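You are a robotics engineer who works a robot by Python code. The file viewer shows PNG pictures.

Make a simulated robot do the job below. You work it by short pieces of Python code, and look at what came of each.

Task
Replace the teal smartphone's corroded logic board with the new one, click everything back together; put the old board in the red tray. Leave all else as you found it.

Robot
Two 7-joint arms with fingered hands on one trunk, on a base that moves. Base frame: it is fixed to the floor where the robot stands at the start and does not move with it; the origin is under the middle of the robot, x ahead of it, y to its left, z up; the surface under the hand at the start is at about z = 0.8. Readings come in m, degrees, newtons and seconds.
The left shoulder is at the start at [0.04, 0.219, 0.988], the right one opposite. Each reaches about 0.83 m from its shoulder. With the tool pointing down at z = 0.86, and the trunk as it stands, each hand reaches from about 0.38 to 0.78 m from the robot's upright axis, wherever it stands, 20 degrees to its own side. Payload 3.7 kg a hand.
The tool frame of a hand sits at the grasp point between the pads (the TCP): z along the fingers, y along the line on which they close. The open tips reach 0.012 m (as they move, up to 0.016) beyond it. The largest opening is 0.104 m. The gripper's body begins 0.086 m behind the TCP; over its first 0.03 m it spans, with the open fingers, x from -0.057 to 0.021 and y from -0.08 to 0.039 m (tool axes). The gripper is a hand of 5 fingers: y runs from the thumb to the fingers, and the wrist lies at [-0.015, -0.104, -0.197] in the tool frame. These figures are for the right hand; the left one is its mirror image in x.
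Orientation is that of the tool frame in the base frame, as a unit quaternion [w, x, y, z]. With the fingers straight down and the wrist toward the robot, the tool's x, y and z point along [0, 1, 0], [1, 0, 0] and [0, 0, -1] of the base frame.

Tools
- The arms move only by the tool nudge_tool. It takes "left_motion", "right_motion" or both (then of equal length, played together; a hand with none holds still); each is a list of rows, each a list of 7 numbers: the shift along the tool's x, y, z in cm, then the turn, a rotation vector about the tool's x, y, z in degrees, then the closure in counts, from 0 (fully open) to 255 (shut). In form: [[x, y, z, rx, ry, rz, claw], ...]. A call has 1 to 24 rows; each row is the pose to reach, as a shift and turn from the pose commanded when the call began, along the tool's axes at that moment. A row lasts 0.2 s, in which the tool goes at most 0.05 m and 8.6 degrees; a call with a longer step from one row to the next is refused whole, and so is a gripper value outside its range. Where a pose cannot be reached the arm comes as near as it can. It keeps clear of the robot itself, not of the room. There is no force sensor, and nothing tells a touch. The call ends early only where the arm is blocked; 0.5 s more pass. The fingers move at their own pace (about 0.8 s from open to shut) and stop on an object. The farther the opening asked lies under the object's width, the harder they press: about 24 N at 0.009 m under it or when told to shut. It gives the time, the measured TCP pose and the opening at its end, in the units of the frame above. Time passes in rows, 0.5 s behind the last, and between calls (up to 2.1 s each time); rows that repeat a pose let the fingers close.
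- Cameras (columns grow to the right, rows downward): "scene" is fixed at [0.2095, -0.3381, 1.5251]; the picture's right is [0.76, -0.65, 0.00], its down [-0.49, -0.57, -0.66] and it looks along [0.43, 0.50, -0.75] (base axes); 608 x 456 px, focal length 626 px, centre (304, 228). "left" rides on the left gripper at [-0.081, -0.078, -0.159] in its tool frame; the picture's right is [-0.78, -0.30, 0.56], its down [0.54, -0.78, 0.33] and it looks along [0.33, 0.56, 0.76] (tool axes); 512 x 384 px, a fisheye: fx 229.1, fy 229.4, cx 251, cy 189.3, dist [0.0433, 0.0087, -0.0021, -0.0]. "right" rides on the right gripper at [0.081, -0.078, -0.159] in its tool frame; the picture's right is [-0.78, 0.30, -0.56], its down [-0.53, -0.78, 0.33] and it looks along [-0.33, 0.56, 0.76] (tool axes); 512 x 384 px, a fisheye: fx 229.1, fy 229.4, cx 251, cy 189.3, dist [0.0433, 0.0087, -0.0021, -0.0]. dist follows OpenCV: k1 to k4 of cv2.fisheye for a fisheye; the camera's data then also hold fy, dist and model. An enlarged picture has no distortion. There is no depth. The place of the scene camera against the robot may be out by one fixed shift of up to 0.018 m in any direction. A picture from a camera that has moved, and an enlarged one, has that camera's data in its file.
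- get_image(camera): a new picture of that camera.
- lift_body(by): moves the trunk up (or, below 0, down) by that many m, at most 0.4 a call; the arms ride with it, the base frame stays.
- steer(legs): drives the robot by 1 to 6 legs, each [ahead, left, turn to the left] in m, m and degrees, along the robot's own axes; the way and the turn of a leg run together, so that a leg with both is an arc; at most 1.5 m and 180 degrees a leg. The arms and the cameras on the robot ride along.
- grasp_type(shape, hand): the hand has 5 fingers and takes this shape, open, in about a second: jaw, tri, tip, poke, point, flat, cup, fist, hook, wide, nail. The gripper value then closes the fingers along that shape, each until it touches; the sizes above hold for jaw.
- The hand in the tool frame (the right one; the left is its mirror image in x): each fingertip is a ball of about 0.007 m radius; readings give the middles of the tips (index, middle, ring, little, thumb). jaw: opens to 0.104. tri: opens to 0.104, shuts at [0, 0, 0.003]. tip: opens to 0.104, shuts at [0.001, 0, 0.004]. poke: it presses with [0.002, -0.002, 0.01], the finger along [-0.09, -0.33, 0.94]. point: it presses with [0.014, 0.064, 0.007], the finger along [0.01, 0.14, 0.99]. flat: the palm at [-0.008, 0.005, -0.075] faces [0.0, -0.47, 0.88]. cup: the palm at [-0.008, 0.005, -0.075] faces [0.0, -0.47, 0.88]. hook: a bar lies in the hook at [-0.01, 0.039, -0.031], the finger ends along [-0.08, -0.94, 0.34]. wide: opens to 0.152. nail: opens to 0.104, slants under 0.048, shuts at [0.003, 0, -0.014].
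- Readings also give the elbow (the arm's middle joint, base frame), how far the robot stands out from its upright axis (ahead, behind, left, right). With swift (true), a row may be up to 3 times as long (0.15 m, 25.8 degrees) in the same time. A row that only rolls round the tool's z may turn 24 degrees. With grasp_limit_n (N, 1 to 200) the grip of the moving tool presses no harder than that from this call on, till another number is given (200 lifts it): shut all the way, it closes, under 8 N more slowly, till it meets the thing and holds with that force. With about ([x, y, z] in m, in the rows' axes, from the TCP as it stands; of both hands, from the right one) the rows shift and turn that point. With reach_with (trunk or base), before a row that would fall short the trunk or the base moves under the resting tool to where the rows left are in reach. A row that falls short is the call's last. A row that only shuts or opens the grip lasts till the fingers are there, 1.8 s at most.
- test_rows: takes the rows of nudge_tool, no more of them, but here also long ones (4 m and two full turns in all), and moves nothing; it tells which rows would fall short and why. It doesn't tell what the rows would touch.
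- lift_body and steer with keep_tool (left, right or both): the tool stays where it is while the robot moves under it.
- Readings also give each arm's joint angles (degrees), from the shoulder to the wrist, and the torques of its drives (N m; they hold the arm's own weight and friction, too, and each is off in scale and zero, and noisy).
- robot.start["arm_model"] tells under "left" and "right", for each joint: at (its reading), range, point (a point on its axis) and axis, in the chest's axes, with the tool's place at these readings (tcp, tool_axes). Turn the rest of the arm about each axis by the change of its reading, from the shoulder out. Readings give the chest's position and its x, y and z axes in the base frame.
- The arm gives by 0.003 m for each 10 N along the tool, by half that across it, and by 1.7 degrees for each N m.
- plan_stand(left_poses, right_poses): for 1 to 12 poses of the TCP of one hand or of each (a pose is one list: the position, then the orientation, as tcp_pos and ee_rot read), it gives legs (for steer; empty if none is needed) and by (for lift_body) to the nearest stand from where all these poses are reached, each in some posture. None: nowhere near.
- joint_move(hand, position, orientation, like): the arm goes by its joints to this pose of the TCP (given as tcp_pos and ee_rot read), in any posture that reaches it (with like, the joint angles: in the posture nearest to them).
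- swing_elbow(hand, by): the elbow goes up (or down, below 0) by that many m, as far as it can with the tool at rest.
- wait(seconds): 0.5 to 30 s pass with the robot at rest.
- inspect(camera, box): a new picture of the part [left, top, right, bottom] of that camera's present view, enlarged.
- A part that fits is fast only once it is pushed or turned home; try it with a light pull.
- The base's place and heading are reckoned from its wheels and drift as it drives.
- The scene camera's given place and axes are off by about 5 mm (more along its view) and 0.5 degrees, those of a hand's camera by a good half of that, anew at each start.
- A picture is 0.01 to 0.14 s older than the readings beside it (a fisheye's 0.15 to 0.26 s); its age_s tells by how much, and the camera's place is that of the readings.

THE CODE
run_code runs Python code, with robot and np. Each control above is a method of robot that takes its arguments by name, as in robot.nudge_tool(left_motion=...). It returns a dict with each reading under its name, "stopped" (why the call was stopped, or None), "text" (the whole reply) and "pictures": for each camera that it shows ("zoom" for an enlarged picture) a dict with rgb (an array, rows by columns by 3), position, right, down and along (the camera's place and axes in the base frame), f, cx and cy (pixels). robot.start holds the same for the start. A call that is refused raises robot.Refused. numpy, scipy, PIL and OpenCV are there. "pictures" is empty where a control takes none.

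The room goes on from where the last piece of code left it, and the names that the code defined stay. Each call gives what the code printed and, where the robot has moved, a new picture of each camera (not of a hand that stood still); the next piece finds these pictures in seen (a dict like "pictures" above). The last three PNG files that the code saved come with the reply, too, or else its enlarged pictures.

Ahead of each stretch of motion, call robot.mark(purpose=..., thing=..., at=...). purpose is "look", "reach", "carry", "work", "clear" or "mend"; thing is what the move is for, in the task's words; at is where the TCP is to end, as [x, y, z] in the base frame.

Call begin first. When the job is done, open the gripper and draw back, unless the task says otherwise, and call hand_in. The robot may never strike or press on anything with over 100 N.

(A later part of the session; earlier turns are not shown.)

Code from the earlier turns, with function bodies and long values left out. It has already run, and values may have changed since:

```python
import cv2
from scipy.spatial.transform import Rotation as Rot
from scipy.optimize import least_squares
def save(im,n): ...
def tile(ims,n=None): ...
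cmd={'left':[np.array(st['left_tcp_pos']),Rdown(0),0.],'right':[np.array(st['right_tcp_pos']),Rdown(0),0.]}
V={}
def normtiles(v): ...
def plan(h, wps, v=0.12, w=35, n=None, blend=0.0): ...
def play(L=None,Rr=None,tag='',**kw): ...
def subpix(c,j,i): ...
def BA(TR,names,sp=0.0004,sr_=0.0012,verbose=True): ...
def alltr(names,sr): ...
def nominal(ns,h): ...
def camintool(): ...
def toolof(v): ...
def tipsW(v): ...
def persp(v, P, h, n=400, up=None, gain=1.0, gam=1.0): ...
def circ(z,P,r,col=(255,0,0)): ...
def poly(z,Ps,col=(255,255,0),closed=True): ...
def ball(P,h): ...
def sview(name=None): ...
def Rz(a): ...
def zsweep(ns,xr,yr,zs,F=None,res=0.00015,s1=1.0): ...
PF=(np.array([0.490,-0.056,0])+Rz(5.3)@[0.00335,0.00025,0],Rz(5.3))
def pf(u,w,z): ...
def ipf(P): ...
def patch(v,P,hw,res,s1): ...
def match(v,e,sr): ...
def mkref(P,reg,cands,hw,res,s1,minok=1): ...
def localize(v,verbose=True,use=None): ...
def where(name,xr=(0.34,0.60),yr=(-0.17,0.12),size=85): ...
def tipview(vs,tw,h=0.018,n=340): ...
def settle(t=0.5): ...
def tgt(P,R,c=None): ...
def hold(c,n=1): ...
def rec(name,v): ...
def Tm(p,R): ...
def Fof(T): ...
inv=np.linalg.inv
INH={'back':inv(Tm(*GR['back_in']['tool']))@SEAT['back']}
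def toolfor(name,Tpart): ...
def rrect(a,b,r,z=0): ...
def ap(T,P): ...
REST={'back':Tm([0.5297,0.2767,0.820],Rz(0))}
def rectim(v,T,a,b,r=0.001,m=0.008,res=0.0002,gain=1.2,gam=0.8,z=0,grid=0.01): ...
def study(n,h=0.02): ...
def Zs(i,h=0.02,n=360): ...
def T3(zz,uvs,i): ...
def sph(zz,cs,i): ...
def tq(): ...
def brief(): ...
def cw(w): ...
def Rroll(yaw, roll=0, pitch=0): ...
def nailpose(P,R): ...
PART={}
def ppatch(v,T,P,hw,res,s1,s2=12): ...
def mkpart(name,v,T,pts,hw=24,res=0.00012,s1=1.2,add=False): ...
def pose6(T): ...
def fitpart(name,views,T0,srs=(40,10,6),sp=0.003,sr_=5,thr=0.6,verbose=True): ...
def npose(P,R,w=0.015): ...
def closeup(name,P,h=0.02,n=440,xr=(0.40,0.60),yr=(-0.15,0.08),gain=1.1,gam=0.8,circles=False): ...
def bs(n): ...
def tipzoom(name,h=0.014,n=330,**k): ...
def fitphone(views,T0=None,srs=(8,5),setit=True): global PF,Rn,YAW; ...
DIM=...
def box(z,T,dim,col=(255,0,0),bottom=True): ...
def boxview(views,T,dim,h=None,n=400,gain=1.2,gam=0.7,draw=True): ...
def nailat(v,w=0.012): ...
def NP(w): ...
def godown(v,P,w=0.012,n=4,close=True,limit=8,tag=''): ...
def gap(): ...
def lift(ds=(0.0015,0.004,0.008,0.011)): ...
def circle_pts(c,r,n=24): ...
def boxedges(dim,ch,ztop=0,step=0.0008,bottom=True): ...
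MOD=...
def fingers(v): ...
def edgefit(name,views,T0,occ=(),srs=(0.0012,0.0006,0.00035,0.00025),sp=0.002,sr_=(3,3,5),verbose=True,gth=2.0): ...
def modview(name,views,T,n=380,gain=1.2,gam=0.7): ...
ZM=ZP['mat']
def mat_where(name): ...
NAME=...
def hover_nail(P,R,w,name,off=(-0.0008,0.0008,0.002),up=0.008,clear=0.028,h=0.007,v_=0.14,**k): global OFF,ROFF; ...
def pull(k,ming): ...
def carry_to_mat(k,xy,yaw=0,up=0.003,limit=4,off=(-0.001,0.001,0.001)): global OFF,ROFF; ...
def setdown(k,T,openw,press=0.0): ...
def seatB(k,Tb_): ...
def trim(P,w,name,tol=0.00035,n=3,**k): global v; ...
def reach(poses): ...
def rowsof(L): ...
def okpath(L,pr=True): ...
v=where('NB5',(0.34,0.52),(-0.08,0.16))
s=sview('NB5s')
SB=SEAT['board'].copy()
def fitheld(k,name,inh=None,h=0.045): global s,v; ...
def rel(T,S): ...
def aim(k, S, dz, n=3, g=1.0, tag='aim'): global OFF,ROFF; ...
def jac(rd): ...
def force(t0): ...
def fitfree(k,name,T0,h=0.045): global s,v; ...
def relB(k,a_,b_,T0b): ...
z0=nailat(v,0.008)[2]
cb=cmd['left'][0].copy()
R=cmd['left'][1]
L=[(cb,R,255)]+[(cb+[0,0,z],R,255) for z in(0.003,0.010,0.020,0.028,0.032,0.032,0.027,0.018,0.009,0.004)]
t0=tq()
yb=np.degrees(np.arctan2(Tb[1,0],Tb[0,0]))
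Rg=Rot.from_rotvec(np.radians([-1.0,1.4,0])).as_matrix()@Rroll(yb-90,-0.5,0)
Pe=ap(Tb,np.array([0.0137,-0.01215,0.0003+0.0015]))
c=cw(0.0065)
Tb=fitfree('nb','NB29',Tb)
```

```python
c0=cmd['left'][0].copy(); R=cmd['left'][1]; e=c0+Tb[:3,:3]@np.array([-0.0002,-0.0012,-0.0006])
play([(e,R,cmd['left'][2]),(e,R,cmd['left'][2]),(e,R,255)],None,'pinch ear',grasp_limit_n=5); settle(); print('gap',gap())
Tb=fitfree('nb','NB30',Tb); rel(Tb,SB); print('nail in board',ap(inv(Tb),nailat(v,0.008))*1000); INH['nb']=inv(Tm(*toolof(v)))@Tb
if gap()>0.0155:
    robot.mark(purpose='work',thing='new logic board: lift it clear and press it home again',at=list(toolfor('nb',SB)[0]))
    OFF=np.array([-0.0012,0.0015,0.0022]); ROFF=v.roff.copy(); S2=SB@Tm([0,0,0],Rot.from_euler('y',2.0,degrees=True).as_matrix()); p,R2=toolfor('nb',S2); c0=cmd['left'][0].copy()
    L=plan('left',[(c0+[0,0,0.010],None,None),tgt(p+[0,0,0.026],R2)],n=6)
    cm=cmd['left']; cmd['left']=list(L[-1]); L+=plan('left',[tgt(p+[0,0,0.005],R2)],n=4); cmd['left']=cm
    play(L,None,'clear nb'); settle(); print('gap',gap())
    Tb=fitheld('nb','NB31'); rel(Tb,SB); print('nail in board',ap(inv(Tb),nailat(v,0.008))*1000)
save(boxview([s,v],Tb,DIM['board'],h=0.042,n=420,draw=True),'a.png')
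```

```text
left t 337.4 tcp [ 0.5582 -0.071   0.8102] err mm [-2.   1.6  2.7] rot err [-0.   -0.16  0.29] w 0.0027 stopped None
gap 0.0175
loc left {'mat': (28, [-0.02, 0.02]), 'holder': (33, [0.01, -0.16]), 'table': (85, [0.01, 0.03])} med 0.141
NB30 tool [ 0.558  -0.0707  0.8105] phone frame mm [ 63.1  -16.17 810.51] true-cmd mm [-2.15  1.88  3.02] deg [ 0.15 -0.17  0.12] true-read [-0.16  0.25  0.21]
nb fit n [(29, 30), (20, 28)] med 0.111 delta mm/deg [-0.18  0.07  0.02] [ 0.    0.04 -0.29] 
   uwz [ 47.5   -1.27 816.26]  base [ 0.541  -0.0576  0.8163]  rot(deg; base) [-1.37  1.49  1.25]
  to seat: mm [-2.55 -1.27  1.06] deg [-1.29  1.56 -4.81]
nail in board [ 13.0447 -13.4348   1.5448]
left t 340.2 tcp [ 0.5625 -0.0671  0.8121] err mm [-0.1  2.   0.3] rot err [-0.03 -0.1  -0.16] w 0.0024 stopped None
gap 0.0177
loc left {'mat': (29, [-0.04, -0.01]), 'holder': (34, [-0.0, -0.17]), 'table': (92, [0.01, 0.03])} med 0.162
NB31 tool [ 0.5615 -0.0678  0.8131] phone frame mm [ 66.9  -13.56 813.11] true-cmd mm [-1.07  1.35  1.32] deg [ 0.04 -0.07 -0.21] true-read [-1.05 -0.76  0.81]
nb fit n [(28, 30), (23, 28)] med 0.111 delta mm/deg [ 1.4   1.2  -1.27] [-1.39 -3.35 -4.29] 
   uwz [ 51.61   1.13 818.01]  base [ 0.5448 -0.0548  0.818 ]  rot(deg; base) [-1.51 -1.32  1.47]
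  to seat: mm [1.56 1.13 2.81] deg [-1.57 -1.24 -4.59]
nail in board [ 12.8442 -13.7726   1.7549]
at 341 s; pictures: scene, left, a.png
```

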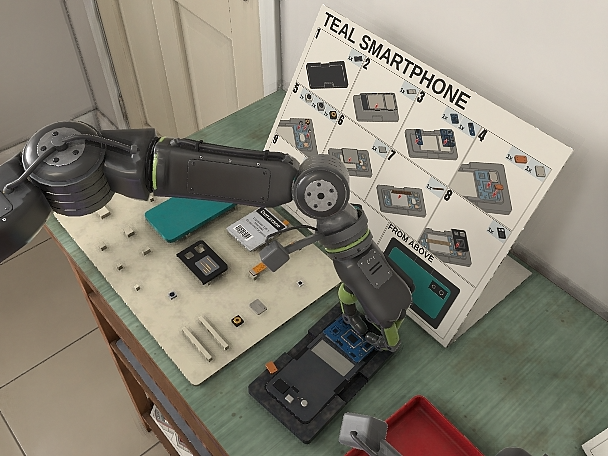

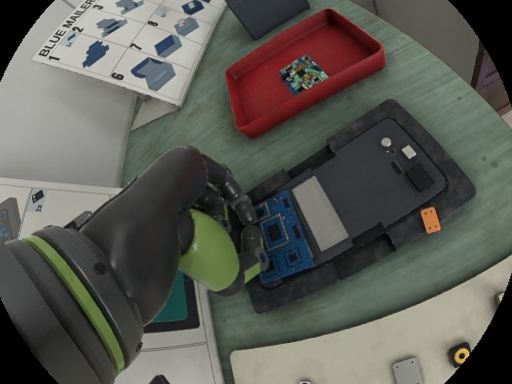

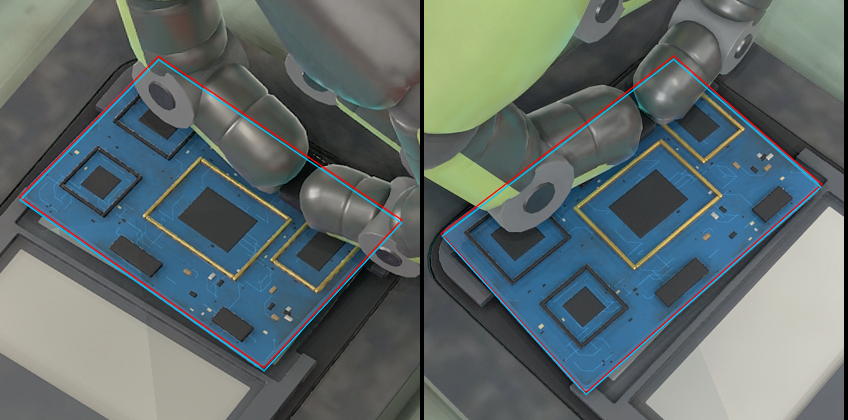

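```python
aim('nb',SB,0.0031); settle(); print('gap',gap())
Tb=fitheld('nb','NB32'); rel(Tb,SB)
save(boxview([s,v],Tb,DIM['board'],h=0.042,n=420,draw=False),'a.png')
```

```text
left t 341.6 tcp [ 0.5598 -0.0692  0.8127] err mm [-2.2 -0.3  1.4] rot err [-0.12  0.19 -0.17] w 0.0025 stopped None
gap 0.0177
loc left {'mat': (29, [-0.01, -0.0]), 'holder': (35, [0.03, -0.15]), 'table': (91, [0.01, 0.03])} med 0.128
NB32 tool [ 0.5611 -0.0675  0.8133] phone frame mm [ 66.49 -13.22 813.26] true-cmd mm [-0.93  1.42  1.92] deg [-0.04  0.1  -0.26] true-read [1.2  1.44 0.36]
nb fit n [(28, 30), (26, 29)] med 0.119 delta mm/deg [-2.24 -2.33 -0.66] [ 0.33 -2.08  7.34] 
   uwz [ 47.98  -2.25 818.28]  base [ 0.5415 -0.0585  0.8183]  rot(deg; base) [ 0.38 -1.89 13.35]
  to seat: mm [-2.07 -2.25  3.08] deg [ 0.28 -1.9   7.29]
at 342 s; pictures: scene, left, a.png
```

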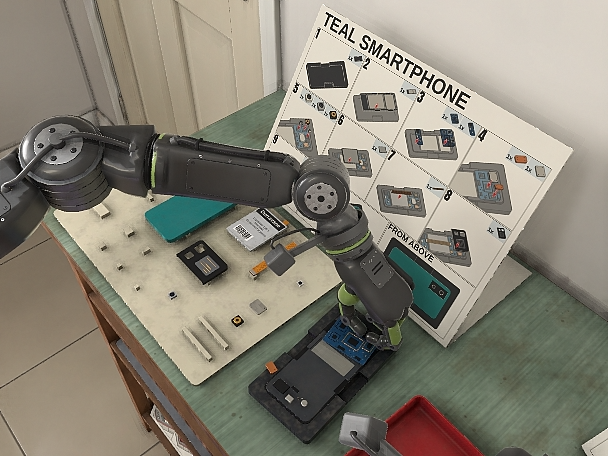

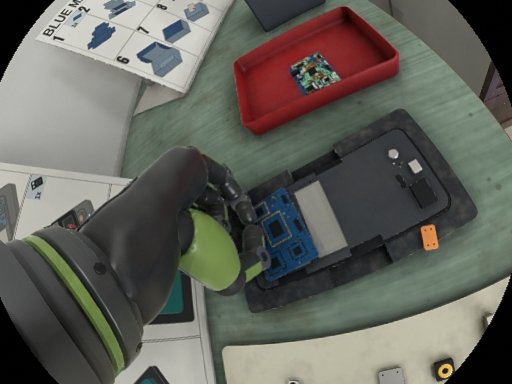

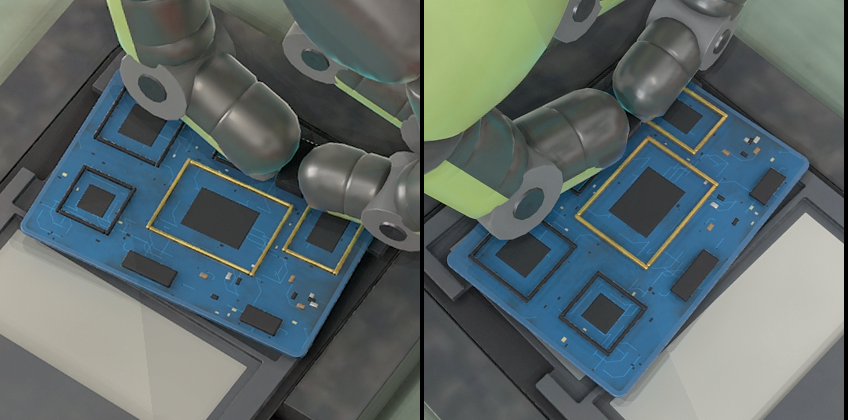

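```python
S2=SB@Tm([0,0,0],Rot.from_euler('y',-1.0,degrees=True).as_matrix())
aim('nb',S2,0.0027,n=7); settle(); print('gap',gap())
Tb=fitheld('nb','NB33'); rel(Tb,SB); print('nail in board',ap(inv(Tb),nailat(v,0.008))*1000)
save(boxview([s,v],Tb,DIM['board'],h=0.042,n=420,draw=False),'a.png')
```

```text
left t 343.8 tcp [ 0.5613 -0.067   0.8125] err mm [-1.2  1.9  1.8] rot err [ 0.17 -0.28  0.12] w 0.0025 stopped None
gap 0.0177
loc left {'mat': (31, [-0.02, 0.02]), 'holder': (34, [0.01, -0.14]), 'table': (89, [0.0, 0.03])} med 0.14
NB33 tool [ 0.5616 -0.0664  0.813 ] phone frame mm [ 67.07 -12.18 812.98] true-cmd mm [-0.91  2.49  2.25] deg [ 0.1 -0.2 -0.1] true-read [0.16 0.53 0.48]
nb fit n [(29, 30), (24, 28)] med 0.12 delta mm/deg [ 0.07  0.03 -0.25] [-0.06 -0.72 -0.08] 
   uwz [ 50.19   1.04 817.91]  base [ 0.5434 -0.055   0.8179]  rot(deg; base) [ 0.16 -2.03  6.13]
  to seat: mm [0.14 1.04 2.71] deg [ 0.05 -2.04  0.07]
nail in board [ 13.5555 -13.2781   2.0294]
at 344 s; pictures: scene, left, a.png
```

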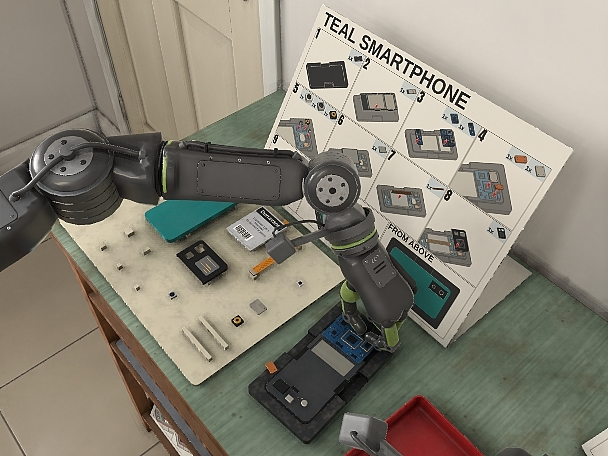

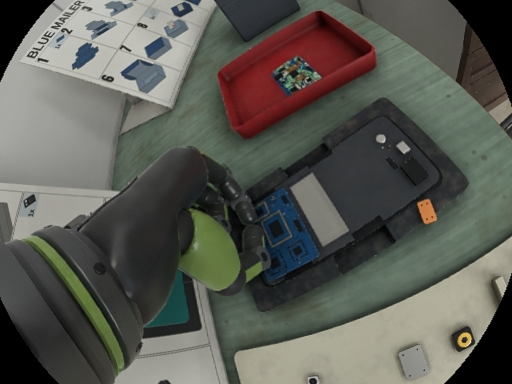

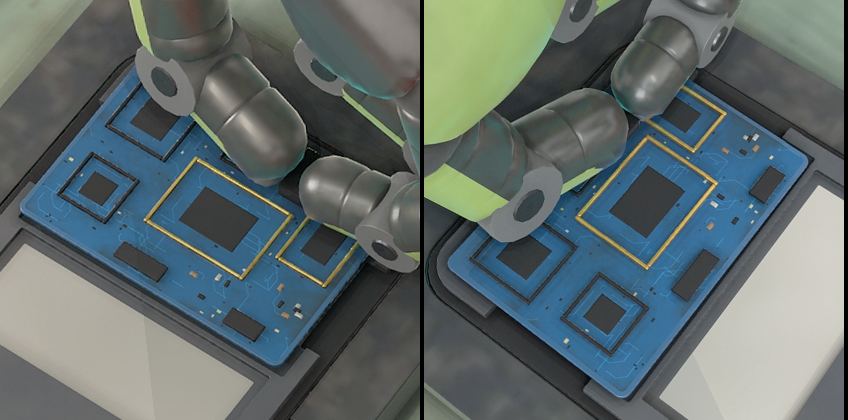

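```python
c0=cmd['left'][0].copy(); R=cmd['left'][1]; d=SB[:3,:3]@np.array([-0.0002,-0.0010,0])
play([(c0+d+[0,0,-0.0002],R,255),(c0+d+[0,0,-0.0010],R,255),(c0+d+[0,0,-0.002],R,255),(c0+d+[0,0,-0.0032],R,255)],None,'seat nb'); settle(); print('gap',gap()); brief(); t0=tq()
Tb=fitheld('nb','NB34'); D=rel(Tb,SB)
save(boxview([s,v],Tb,DIM['board'],h=0.042,n=420,draw=False),'a.png')
```

```text
left t 345.3 tcp [ 0.5613 -0.0694  0.8094] err mm [-1.1  0.5  1.9] rot err [ 0.17 -0.28  0.12] w 0.0015 stopped None
gap 0.0167
  z 0.8094 cmd 0.8075 idx [-0.0038  0.0072 -0.0125] th [-0.0031 -0.0095 -0.0143] tq [16.67 -0.46  6.38 -0.21  0.56  0.59 -0.06]
loc left {'mat': (30, [-0.01, 0.02]), 'holder': (34, [0.04, -0.13]), 'table': (89, [-0.0, 0.01])} med 0.138
NB34 tool [ 0.5613 -0.0678  0.8107] phone frame mm [ 66.67 -13.53 810.72] true-cmd mm [-1.06  2.12  3.19] deg [ 0.07 -0.2  -0.06] true-read [-0.09  1.65  1.32]
nb fit n [(29, 30), (23, 28)] med 0.116 delta mm/deg [1.3  0.68 0.8 ] [ 1.82  1.74 -2.24] 
   uwz [ 51.05   0.36 816.5 ]  base [ 0.5443 -0.0556  0.8165]  rot(deg; base) [ 1.89 -0.19  3.97]
  to seat: mm [1.   0.36 1.3 ] deg [ 1.88 -0.29 -2.1 ]
at 346 s; pictures: scene, a.png
```

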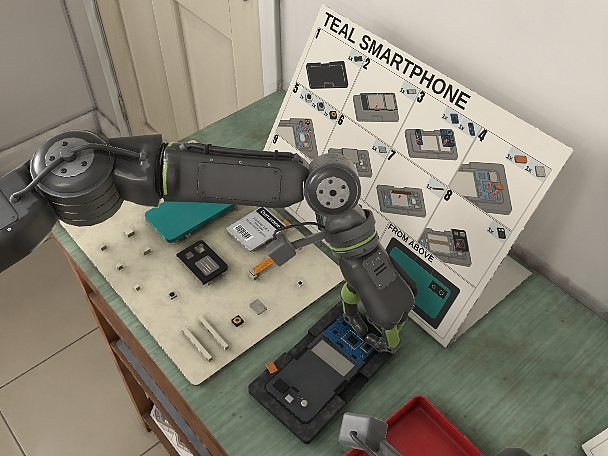

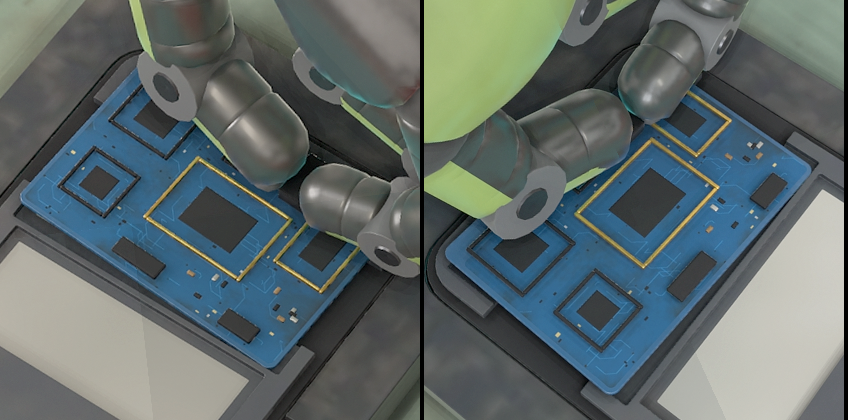

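```python
c0=cmd['left'][0].copy(); R=cmd['left'][1]; d=SB[:3,:3]@np.array([-0.0005,0.0,0]); R2=Rz(1.0)@R
play([(c0+d*0.5+[0,0,0.0012],Rz(0.5)@R,255),(c0+d+[0,0,0.0016],R2,255),(c0+d+[0,0,0.0006],R2,255),(c0+d+[0,0,-0.0004],R2,255)],None,'seat nb'); settle(); print('gap',gap()); brief(); t0=tq()
Tb=fitheld('nb','NB35'); D=rel(Tb,SB)
save(boxview([s,v],Tb,DIM['board'],h=0.042,n=420,draw=False),'a.png')
```

```text
left t 346.9 tcp [ 0.56   -0.0663  0.8088] err mm [-1.9  3.6  1.7] rot err [ 0.07 -0.17 -0.19] w 0.0014 stopped None
gap 0.0174
  z 0.8088 cmd 0.8071 idx [-0.0038  0.0072 -0.0125] th [-0.0027 -0.0102 -0.015 ] tq [17.71 -0.68  6.85 -0.41  0.52  0.62 -0.04]
loc left {'mat': (31, [-0.05, 0.0]), 'holder': (34, [0.02, -0.16]), 'table': (90, [-0.0, 0.03])} med 0.145
NB35 tool [ 0.5604 -0.0679  0.8098] phone frame mm [ 65.78 -13.61 809.83] true-cmd mm [-1.45  2.    2.7 ] deg [ 0.12 -0.11 -0.26] true-read [ 0.43 -1.73  1.03]
nb fit n [(29, 30), (23, 28)] med 0.118 delta mm/deg [ 0.15 -0.22 -0.44] [-2.41  0.16  0.96] 
   uwz [ 50.12  -0.16 815.2 ]  base [ 0.5434 -0.0562  0.8152]  rot(deg; base) [-0.47 -0.06  5.72]
  to seat: mm [ 0.07 -0.16 -0.  ] deg [-0.47 -0.03 -0.34]
at 347 s; pictures: scene, a.png
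```

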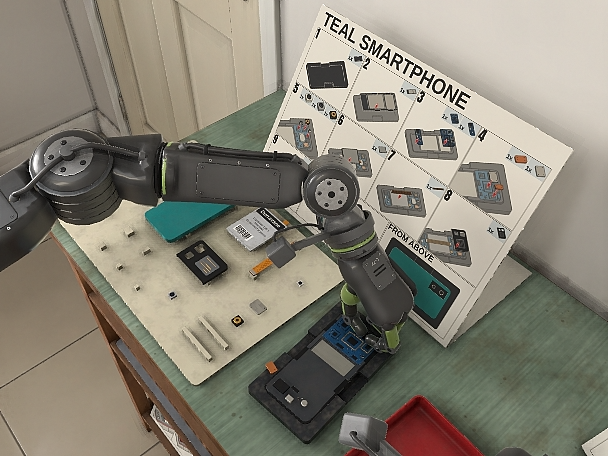

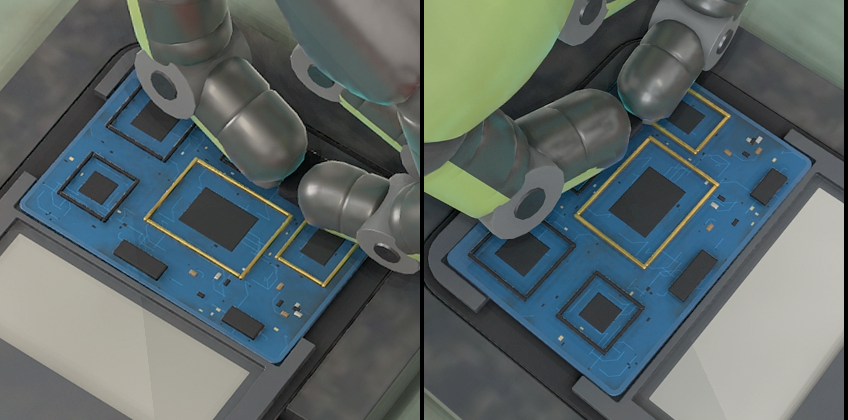

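```python
robot.mark(purpose='work',thing='new logic board: press it home',at=list(cmd['left'][0]))
cb=cmd['left'][0].copy(); R=cmd['left'][1]; c=cw(0.006)
play([(cb,R,c)]+[(cb-[0,0,z],R,c) for z in(0.003,0.009,0.016,0.021,0.024,0.024)],None,'press nb'); settle(); print('gap',gap()); brief(); force(t0)
Tb=fitfree('nb','NB36',Tb); rel(Tb,SB); a=boxview([s,v],Tb,DIM['board'],h=0.042,n=420,draw=False)
play([(cb-[0,0,z],R,c) for z in(0.017,0.009,0.003,0.0,-0.0005)],None,'ease nb'); settle(); brief(); force(t0)
Tb=fitfree('nb','NB37',Tb); rel(Tb,SB); print('nail in board',ap(inv(Tb),nailat(v,0.008))*1000); fitphone([s,v],setit=False)
save(tile([a,boxview([s,v],Tb,DIM['board'],h=0.042,n=420,draw=False)],1),'a.png')
```

```text
left t 349.7 tcp [ 0.5614 -0.0691  0.8048] err mm [-0.5  0.8 21.7] rot err [-0.69 -0.67  0.29] w 0.0098 stopped None
gap 0.019799999999999998
  z 0.8048 cmd 0.7831 idx [-0.0033  0.0082 -0.0168] th [-0.0031 -0.0116 -0.0185] tq [ 1.65 -2.63 -1.79  2.18 -1.64  0.14 -0.33]
  F on hand [-1.4  3.6 30.6] Fz only 29.5
loc left {'mat': (27, [-0.0, 0.06]), 'holder': (34, [-0.02, -0.14]), 'table': (85, [-0.01, 0.03])} med 0.133
NB36 tool [ 0.5611 -0.0684  0.8053] phone frame mm [ 66.44 -14.18 805.3 ] true-cmd mm [-0.73  1.51 22.17] deg [-0.71 -0.63  0.17] true-read [-0.25  0.78  0.5 ]
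nb fit n [(30, 31), (22, 27)] med 0.129 delta mm/deg [ 0.05 -0.02 -0.13] [0.1  0.12 0.09] 
   uwz [ 50.16  -0.18 815.07]  base [ 0.5435 -0.0562  0.8151]  rot(deg; base) [-0.37  0.07  5.81]
  to seat: mm [ 0.11 -0.18 -0.13] deg [-0.37  0.09 -0.25]
left t 351.7 tcp [ 0.5612 -0.067   0.8093] err mm [-0.7  2.9  1.7] rot err [-0.05  0.05 -0.06] w 0.0043 stopped None
  z 0.8093 cmd 0.8076 idx [-0.0038  0.0106 -0.0129] th [-0.0032 -0.0109 -0.0148] tq [17.86  1.16  6.93 -0.68  0.62  0.49 -0.03]
  F on hand [ 0.5 -3.  -1.2] Fz only -0.5
loc left {'mat': (31, [-0.01, -0.03]), 'holder': (34, [0.01, -0.14]), 'table': (89, [-0.0, 0.04])} med 0.139
NB37 tool [ 0.5613 -0.0687  0.8104] phone frame mm [ 66.55 -14.5  810.39] true-cmd mm [-0.58  1.21  2.76] deg [ 0.06  0.04 -0.18] true-read [ 0.3  -1.22  1.09]
nb fit n [(29, 30), (24, 28)] med 0.116 delta mm/deg [ 0.2  -0.09  0.1 ] [-0.04 -0.15  0.5 ] 
   uwz [ 50.36  -0.28 815.17]  base [ 0.5437 -0.0563  0.8152]  rot(deg; base) [-0.4  -0.08  6.31]
  to seat: mm [ 0.31 -0.28 -0.03] deg [-0.41 -0.06  0.25]
nail in board [ 12.7755 -14.3904   2.5535]
phone moved mm [ 0.04 -0.08] deg 0.03 per view [(11, [-0.03, -0.13]), (22, [0.01, 0.04])] med 0.16
at 352 s; pictures: scene, left, a.png
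```

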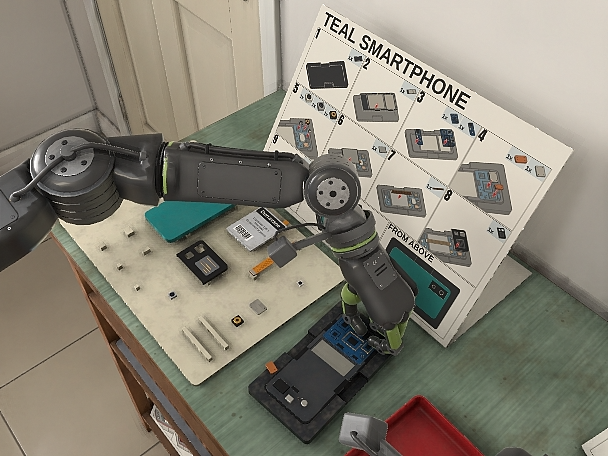

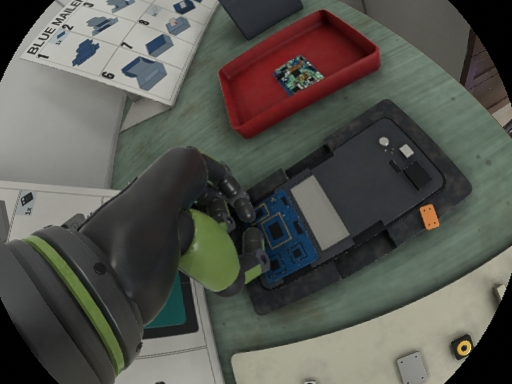

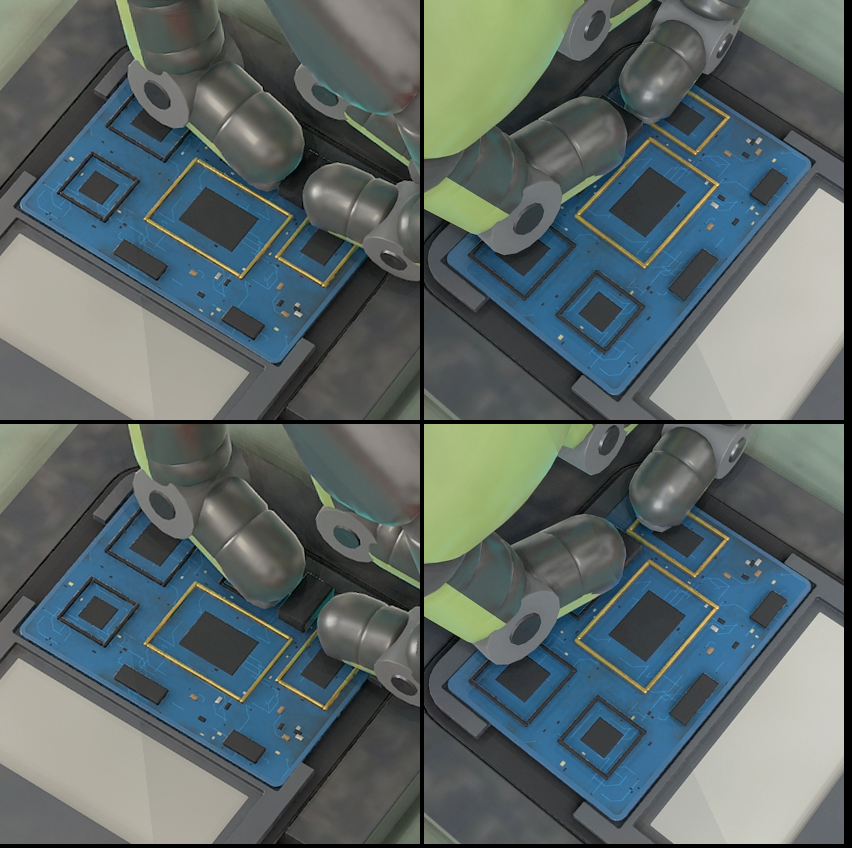

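```python
TB=Tb.copy()   # new board as it lies (template frame)
def boardT(T):  # flat board frame at its true top
    return Tm([T[0,3],T[1,3],0.8154],Rz(np.degrees(np.arctan2(T[1,0],T[0,0]))))
def atz(T,q,z):
    d=T[:3,3]-q.p; return Tm(q.p+d*(z-q.p[2])/d[2],Rz(np.degrees(np.arctan2(T[1,0],T[0,0]))))
for k in('camC','camA','shA'):
    T=edgefit(k,[V['S10']],REST[k],[],sp=0.001,sr_=(0.5,0.5,6),verbose=False); T=atz(T,V['S10'],ZM+DIM[k][2]+0.0001); print(k,pose6(T)); REST[k]=T
yaw_=lambda T:np.degrees(np.arctan2(T[1,0],T[0,0]))
k='camC'; Rg=Rroll(yaw_(REST[k]),-0.5,0); Pg=REST[k][:3,3].copy(); Pg[2]=ZM+0.0010
robot.mark(purpose='reach',thing=NAME[k],at=list(npose(Pg,Rg,0.01)))
v=hover_nail(Pg,Rg,0.0085,'PC1',off=(-0.001,0.0005,0.0015),up=0.012,clear=0.024,h=0.006,xr=(0.40,0.62),yr=(-0.09,0.15))
v.cover(ball(Pg,0.015),50); normtiles(v)
T=atz(edgefit(k,[v],REST[k],fingers(v),sp=0.001,sr_=(0.5,0.5,6)),v,ZM+DIM[k][2]+0.0001); print(pose6(T)); save(modview(k,[V['S10'],v],T,380),'a.png')
```

```text
camC uwz [ 74.26 114.99 809.02]  base [0.5553 0.0609 0.809 ]  rot(deg; base) [ 0.    0.   -2.24]
camA uwz [-30.1  133.59 810.42]  base [0.4495 0.0683 0.8104]  rot(deg; base) [ 0.    0.   -0.15]
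shA uwz [  6.18 130.23 808.22]  base [0.486  0.0688 0.8082]  rot(deg; base) [ 0.    0.   -0.21]
left t 355.7 tcp [0.5567 0.0674 0.8052] err mm [0.2 3.2 1. ] rot err [ 0.19 -0.02 -0.02] w 0.0087 stopped None
  z 0.8054 cmd 0.8042 idx [-0.0032  0.0115 -0.0126] th [-0.0026 -0.0114 -0.0147] tq [15.02  0.03  7.15 -2.32 -0.48  0.13 -0.07]
loc left {'mat': (25, [-0.01, 0.03]), 'holder': (24, [0.01, -0.08]), 'table': (53, [0.01, 0.01])} med 0.129
PC1 tool [0.5556 0.0663 0.8058] phone frame mm [ 75.16 120.41 805.82] true-cmd mm [-0.89  2.16  1.6 ] deg [ 0.14 -0.02 -0.23] true-read [-0.69 -0.76  0.42]
nail err mm [0.1  1.65 6.09]
camC edges [(22, 48)] delta [-0.03  0.11 -0.16] [-0.02  0.09 -2.51] 
   uwz [ 74.25 115.1  808.86]  base [0.5553 0.061  0.8089]  rot(deg; base) [-0.02  0.09 -4.75]
uwz [ 74.16 115.04 809.02]  base [0.5552 0.0609 0.809 ]  rot(deg; base) [ 0.    0.   -4.75]
at 356 s; pictures: scene, left, a.png
```

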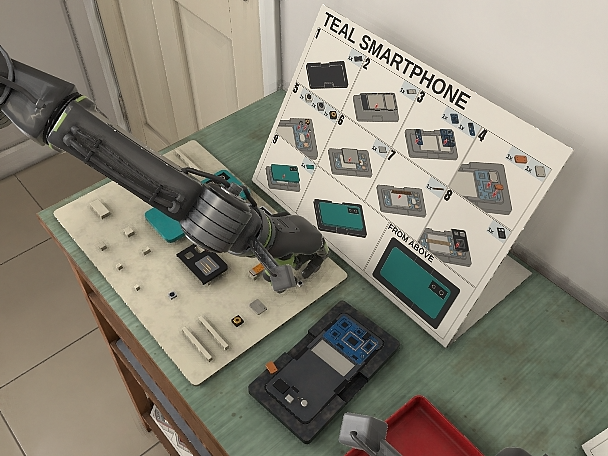

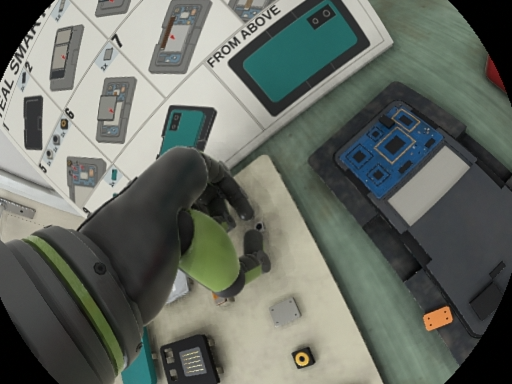

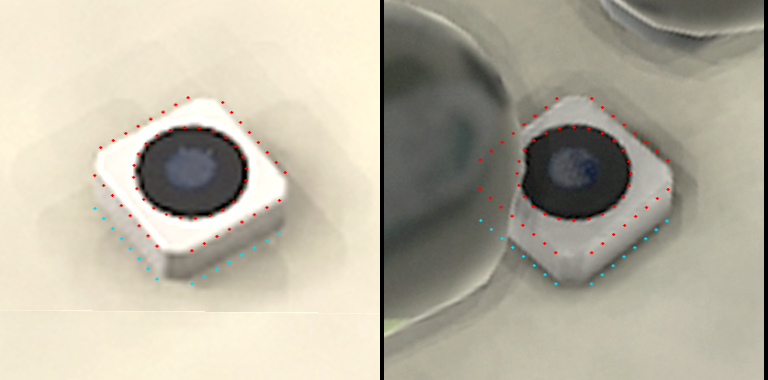

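```python
out=[]
for q in(V['S10'],v,V['camC_m']):
    Tq=Tm(T[:3,3],Rz(-5)); out.append(rectim(q,Tq,0.0082,0.0082,r=0.0012,m=0.004,res=0.00004,gain=1.0,gam=1.0,grid=0.002))
save(tile(out),'a.png')
print([ (np.round(P*1000,2).tolist()) for P,t,f in MOD['camC'] if not f][:3], len(MOD['camC']))
```

```text
[[2.95, 0.0, 0.0], [2.85, 0.76, 0.0], [2.55, 1.47, 0.0]] 88
at 356 s; pictures: a.png
```

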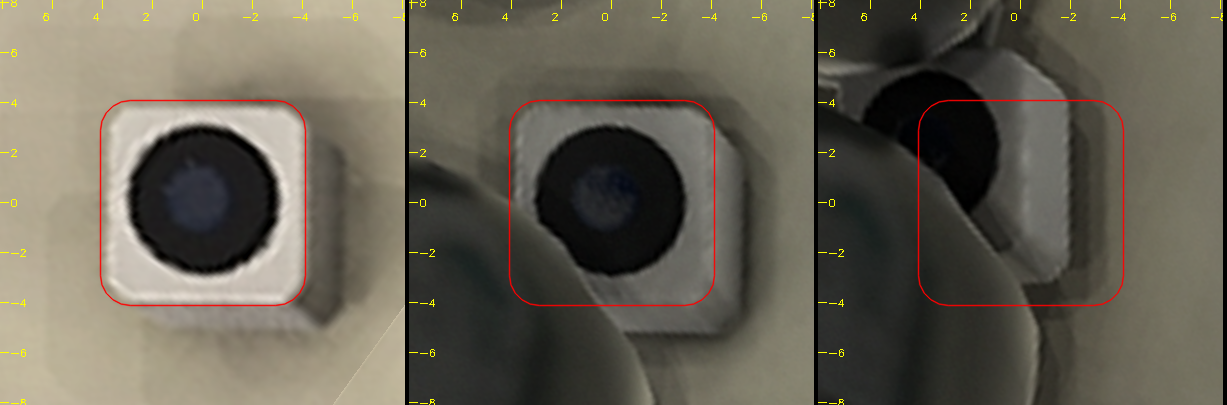

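```python
lens=[e for e in MOD['camC'] if not e[2]]
MOD['camC']=boxedges((0.0079,0.0079,0.00285),0.0009,step=0.0005)+lens
T=atz(edgefit(k,[V['S10'],v],T,fingers(v),sp=0.001,sr_=(0.5,0.5,4)),v,ZM+DIM[k][2]+0.0001); REST[k]=T
Pg=T[:3,3].copy(); Pg[2]=ZM+0.0010; Rg=Rroll(yaw_(T),-0.5,0)
def toP(P,R,w,n=3,z0=0.35,c=None,tag='down',**kw):
    global OFF,ROFF
    OFF=v.off.copy(); ROFF=v.roff.copy(); q=tgt(npose(P,R,w),R,c); c0=cmd['left'][0]; mid=q[0].copy(); mid[2]=c0[2]+(q[0][2]-c0[2])*z0
    return play(plan('left',[(mid,q[1],c),q],n=n),None,tag,**kw)
toP(Pg,Rg,0.0085); settle(); brief()
KM=dict(xr=(0.40,0.62),yr=(-0.09,0.15))
v=where('PC2',**KM); print('nail err',(nailat(v,0.0085)-Pg)*1000); v.cover(ball(Pg,0.015),50); normtiles(v)
save(persp(v,Pg,0.014,450,gain=1.4,gam=0.7)['rgb'],'a.png')
```

```text
camC edges [(66, 78), (47, 61)] delta [ 0.37  0.4  -0.77] [ 0.    0.18 -1.48] 
   uwz [ 74.59 115.36 808.25]  base [0.5556 0.0613 0.8083]  rot(deg; base) [ 0.01  0.18 -6.23]
left t 357.0 tcp [0.5567 0.0654 0.8002] err mm [0.2 2.8 2.1] rot err [ 0.33 -0.01  0.09] w 0.0087 stopped None
  z 0.8002 cmd 0.7981 idx [-0.0032  0.0115 -0.0126] th [-0.0026 -0.0114 -0.0147] tq [15.2  -0.11  7.26 -1.83 -0.48  0.19 -0.03]
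loc left {'mat': (24, [-0.06, 0.02]), 'holder': (22, [0.03, -0.08]), 'table': (59, [0.0, 0.01])} med 0.146
PC2 tool [0.5555 0.0647 0.8004] phone frame mm [ 74.93 118.79 800.44] true-cmd mm [-0.99  2.15  2.32] deg [0.41 0.01 0.02] true-read [-1.05 -0.59  0.24]
nail err [-0.0787 -0.0416  0.7051]
at 358 s; pictures: scene, left, a.png
```

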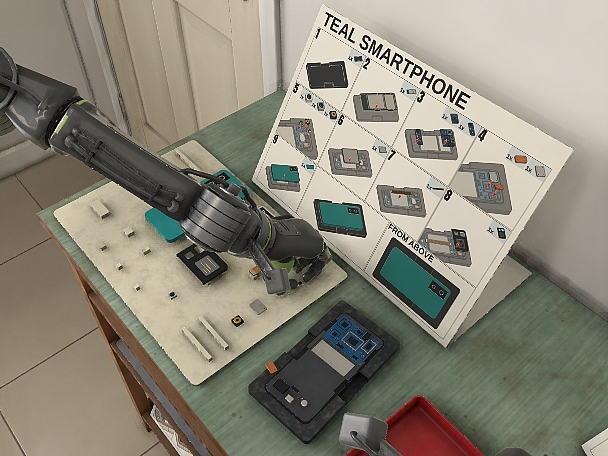

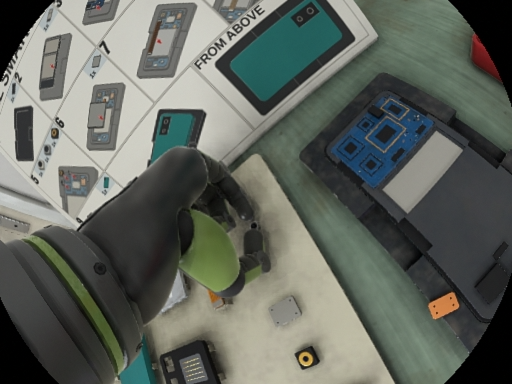

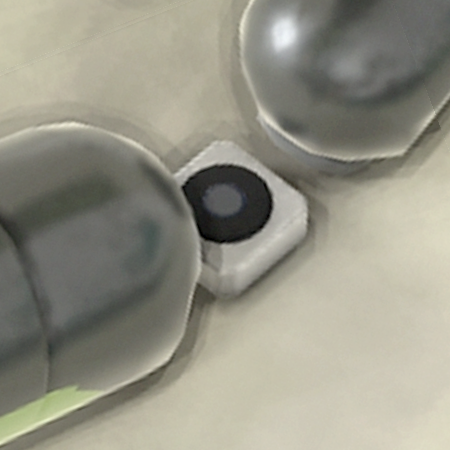

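```python
c0=cmd['left'][0].copy(); R=cmd['left'][1]; e=c0+[0,0,-0.0008]
play([(e,R,cmd['left'][2]),(e,R,255)],None,'pinch camC',grasp_limit_n=3); settle(); brief(); print('gap',gap())
v=where('PC3',**KM); print('nail err',(nailat(v,0.0085)-Pg)*1000); v.cover(ball(Pg,0.015),50); normtiles(v)
T=atz(edgefit(k,[v],REST[k],fingers(v),sp=0.001,sr_=(0.5,0.5,6)),v,ZM+DIM[k][2]+0.0001); print(pose6(T)); INH[k]=inv(Tm(*toolof(v)))@T; print('nail in part',ap(inv(T),nailat(v,0.0085))*1000)
save(modview(k,[v],T,450,gain=1.5),'a.png')
```

```text
left t 358.8 tcp [0.5567 0.0633 0.7989] err mm [0.2 0.7 1.6] rot err [ 0.33 -0.01  0.09] w 0.0021 stopped None
  z 0.7989 cmd 0.7973 idx [-0.0046  0.0087 -0.014 ] th [-0.0013 -0.0095 -0.0146] tq [14.42 -0.21  6.76 -1.66 -0.51  0.18 -0.01]
gap 0.0182
loc left {'mat': (23, [-0.03, -0.0]), 'holder': (22, [0.06, -0.09]), 'table': (59, [-0.02, 0.01])} med 0.145
PC3 tool [0.5556 0.0645 0.7997] phone frame mm [ 74.99 118.54 799.74] true-cmd mm [-0.9   1.9   2.41] deg [ 0.4  -0.02  0.03] true-read [-1.16  1.16  0.84]
nail err [ 0.0085 -0.2908 -0.0023]
camC edges [(33, 41)] delta [-0.75 -0.68 -0.81] [0.01 0.02 0.27] 
   uwz [ 73.27 114.56 808.21]  base [0.5543 0.0603 0.8082]  rot(deg; base) [ 0.01  0.02 -5.96]
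uwz [ 72.76 114.25 809.02]  base [0.5539 0.06   0.809 ]  rot(deg; base) [ 0.    0.   -5.96]
nail in part [ 1.2218  0.7952 -2.1023]
at 359 s; pictures: scene, left, a.png
```

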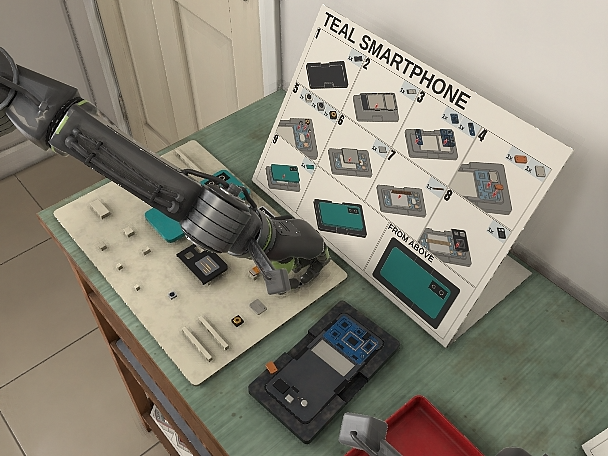

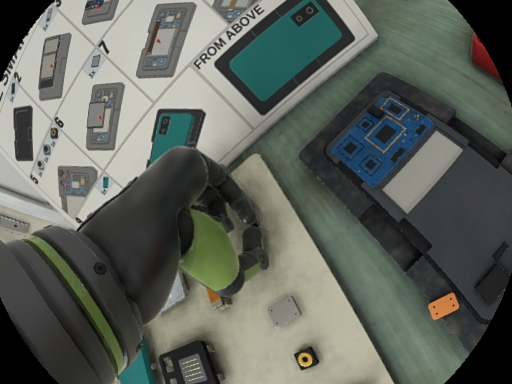

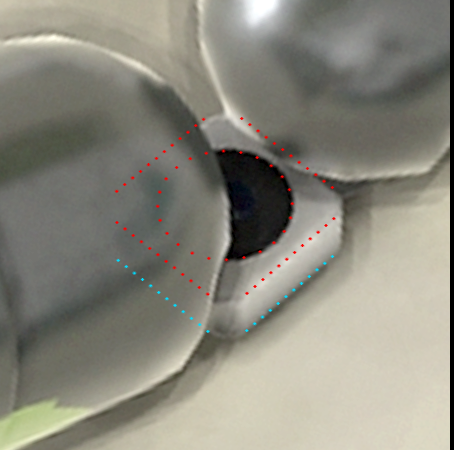

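```python
def fitboard(views,T0,srs=(10,6),name='nb',z=0.8152,pr=True):
    T0=Tm([T0[0,3],T0[1,3],z],Rz(yaw_(T0))); x=np.zeros(3); mk=lambda x:T0@Tm([x[0],x[1],0],Rz(np.degrees(x[2]))); T=T0
    for sr in srs:
        X=[];Ps=[];vi=[]
        for kk,q in enumerate(views):
            for e in PART[name]:
                B,m=ppatch(q,T,e['P'],e['hw']+sr,e['res'],e['s1']); cc=cv2.matchTemplate(B,e['T'],cv2.TM_CCOEFF_NORMED); j,i=np.unravel_index(np.argmax(cc),cc.shape)
                if cc[j,i]<0.7 or j in(0,cc.shape[0]-1) or i in(0,cc.shape[1]-1): continue
                dj,di=subpix(cc,j,i); X.append(ap(T,e['P']+np.array([-(j+dj-sr),-(i+di-sr),0])*e['res'])); Ps.append(e['P']); vi.append(kk)
        if len(X)<4: print('board: too few',len(X)); return T0
        X,Ps,vi=map(np.array,(X,Ps,vi)); w=np.ones(len(X)); rs=lambda x:(ap(mk(x),Ps)-X)[:,:2]
        for sc in (0.001,0.0004,0.0002):
            x=least_squares(lambda x:np.concatenate([(rs(x)*np.sqrt(w)[:,None]).ravel()*1e4,x/[0.001,0.001,0.01]]),x,x_scale=1e-3).x; r=np.linalg.norm(rs(x),axis=1); w=1/(1+(r/sc)**2)**2
        T=mk(x)
    if pr: print('board',np.round(ipf(T[:3,3])[:2]*1000,2),round(yaw_(T),2),[(int((vi==kk).sum()),np.round(np.median(rs(x)[vi==kk],0)*1000,2).tolist()) for kk in set(vi.tolist())],'med',round(np.median(r)*1000,2))
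    return T
TB=fitboard([v],TB)
def carry_small(k,dz,limit=3,up=0.016,off=(-0.001,0.001,0.002),over=0.012):
    global OFF,ROFF
    S=seatB(k,boardT(TB)); p,R=toolfor(k,S); OFF=np.array(off); ROFF=np.array([0.15,0.0,-0.1]); c0=cmd['left'][0].copy()
    robot.mark(purpose='carry',thing=NAME[k]+' to its socket on the new board',at=list(p))
    L=[(c0+[0,0,0.002],cmd['left'][1],255)]; cm=cmd['left']; cmd['left']=list(L[0])
    L+=plan('left',[(c0+[0,0,up],None,None),tgt(p+[0,0,over],R),tgt(p+[0,0,dz],R)],v=0.11,blend=0.12); cmd['left']=cm
    if okpath(L): play(L,None,'carry '+k,grasp_limit_n=limit)
    settle(); print('gap',gap())
def fitsmall(k,name,two=True,K={},held=True,T0=None,draw=True,sr_=(3,3,5)):
    global v,s,TB
    v=where(name,K.get('xr',(0.40,0.61)),K.get('yr',(-0.16,0.08)))
    if T0 is None: T0=Tm(*toolof(v))@INH[k]
    v.cover(ball(T0[:3,3],0.015),50); normtiles(v); s=sview(name+'s'); s.cover(ball(TB[:3,3],0.045),60); normtiles(s)
    TB=fitboard([v,s],TB); S=seatB(k,boardT(TB))
    T=edgefit(k,[s,v] if two else [v],T0,fingers(v),sp=0.001,sr_=sr_,verbose=True)
    if not two: d=T[:3,3]-v.p; T[:3,3]=v.p+d*(T0[2,3]-v.p[2])/d[2]
    if held: INH[k]=inv(Tm(*toolof(v)))@T; print('  nail in part',np.round(ap(inv(T),nailat(v,DIM[k][0]))*1000,2))
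    D=rel(T,S); save(modview(k,[s,v],T,450,gain=1.5),'a.png'); return T,S,D
carry_small(k,0.0025)
T,S,D=fitsmall(k,'PC4',two=False)
```

```text
board [50.28 -0.16] 6.54 [(29, [-0.01, 0.01])] med 0.19
9 every row is in reach left fingertips at the last pose, as now bent (base frame): [[0.568, -0.052, 0.824], [0.554, -0.042, 0.864],
left t 361.5 tcp [ 0.5601 -0.0491  0.8114] err mm [-0.4  1.4  1.8] rot err [-0.14 -0.04  0.17] w 0.0018 stopped None
gap 0.0182
loc left {'mat': (26, [0.01, -0.02]), 'holder': (16, [-0.0, -0.04]), 'table': (57, [-0.01, 0.01])} med 0.163
PC4 tool [ 0.5595 -0.0493  0.8116] phone frame mm [ 66.81   5.05 811.63] true-cmd mm [-0.99  1.29  2.02] deg [-0.03 -0.08 -0.04] true-read [-0.91  0.04  0.53]
board [50.37 -0.32] 6.35 [(16, [0.01, -0.01]), (10, [0.07, -0.01])] med 0.09
camC edges [(40, 45)] delta [ 0.   -0.02 -0.05] [-0.57  0.3  -0.08] 
   uwz [ 65.57   0.38 820.88]  base [ 0.5587 -0.054   0.8209]  rot(deg; base) [-0.77  0.2   6.53]
  nail in part [ 1.26  0.86 -2.09]
  to seat: mm [-0.08  0.47  2.53] deg [-0.76  0.24  0.17]
at 362 s; pictures: scene, left, a.png
```

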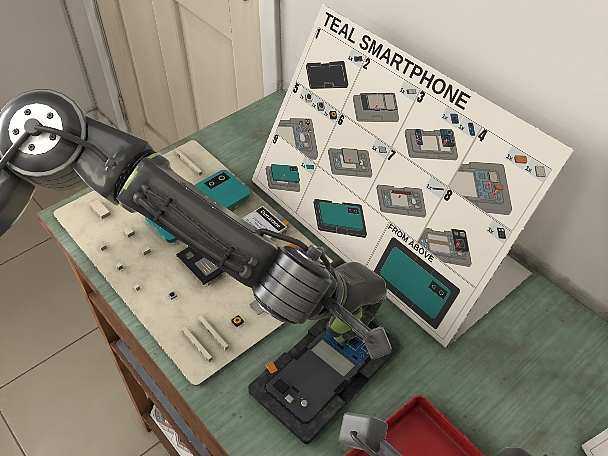

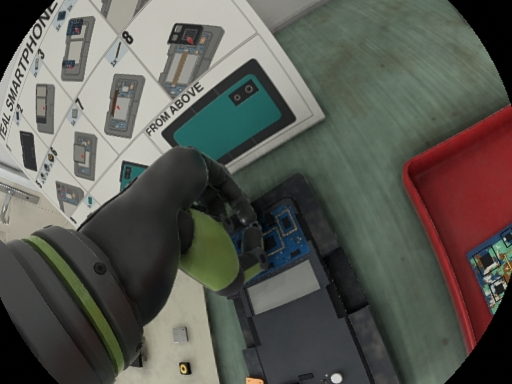

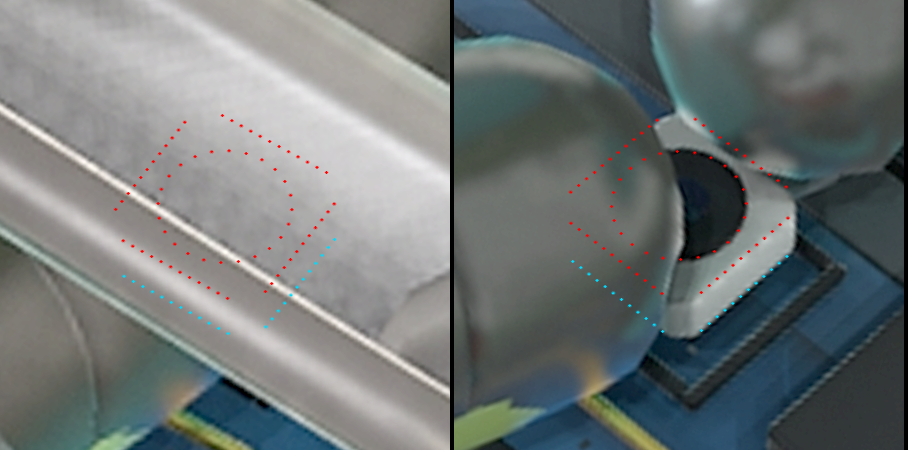

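```python
def step(du,dw,dz,dyaw=0,n=3,tag='seat',c=None,**kw):
    # shift along the phone's axes (mm); the side shift comes first; turn about the nail point
    c0,R0,_=cmd['left']; d=PF[1]@np.array([du,dw,0])/1000; R1=Rz(dyaw)@R0; sh=R0@NP(0.012)-R1@NP(0.012); c=cmd['left'][2] if c is None else c
    zs={1:[1],2:[0.3,1],3:[0.15,0.55,1],4:[0.1,0.35,0.7,1]}[n]
    return play([(c0+d+sh+[0,0,dz*f/1000],R1,c) for f in zs],None,tag,**kw)
step(0.08,-0.47,-2.5); settle(); print('gap',gap())
T,S,D=fitsmall(k,'PC5',two=False)
save(tile([modview(k,[v],T,450,gain=1.5),persp(v,T[:3,3],0.011,450,gain=1.8,gam=0.7)['rgb']]),'a.png')
```

```text
left t 362.8 tcp [ 0.5606 -0.0512  0.809 ] err mm [-0.  -0.2  1.9] rot err [-0.14 -0.04  0.01] w 0.0019 stopped None
gap 0.0182
loc left {'mat': (24, [-0.02, -0.03]), 'holder': (17, [0.02, -0.03]), 'table': (57, [-0.01, -0.0])} med 0.164
PC5 tool [ 0.5598 -0.0497  0.8097] phone frame mm [ 67.05   4.56 809.67] true-cmd mm [-0.84  1.28  2.55] deg [-0.05 -0.09 -0.06] true-read [ 1.48 -0.12 -0.03]
board [50.42 -0.33] 6.29 [(14, [-0.02, -0.0]), (10, [0.1, -0.01])] med 0.1
camC edges [(30, 48)] delta [-0.04  0.   -0.07] [ 2.02 -0.03 -0.17] 
   uwz [ 65.73  -0.13 818.9 ]  base [ 0.559  -0.0545  0.8189]  rot(deg; base) [1.23 0.27 6.33]
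  nail in part [ 1.33  0.82 -2.12]
  to seat: mm [ 0.02 -0.02  0.57] deg [1.25 0.21 0.05]
at 363 s; pictures: scene, a.png
```

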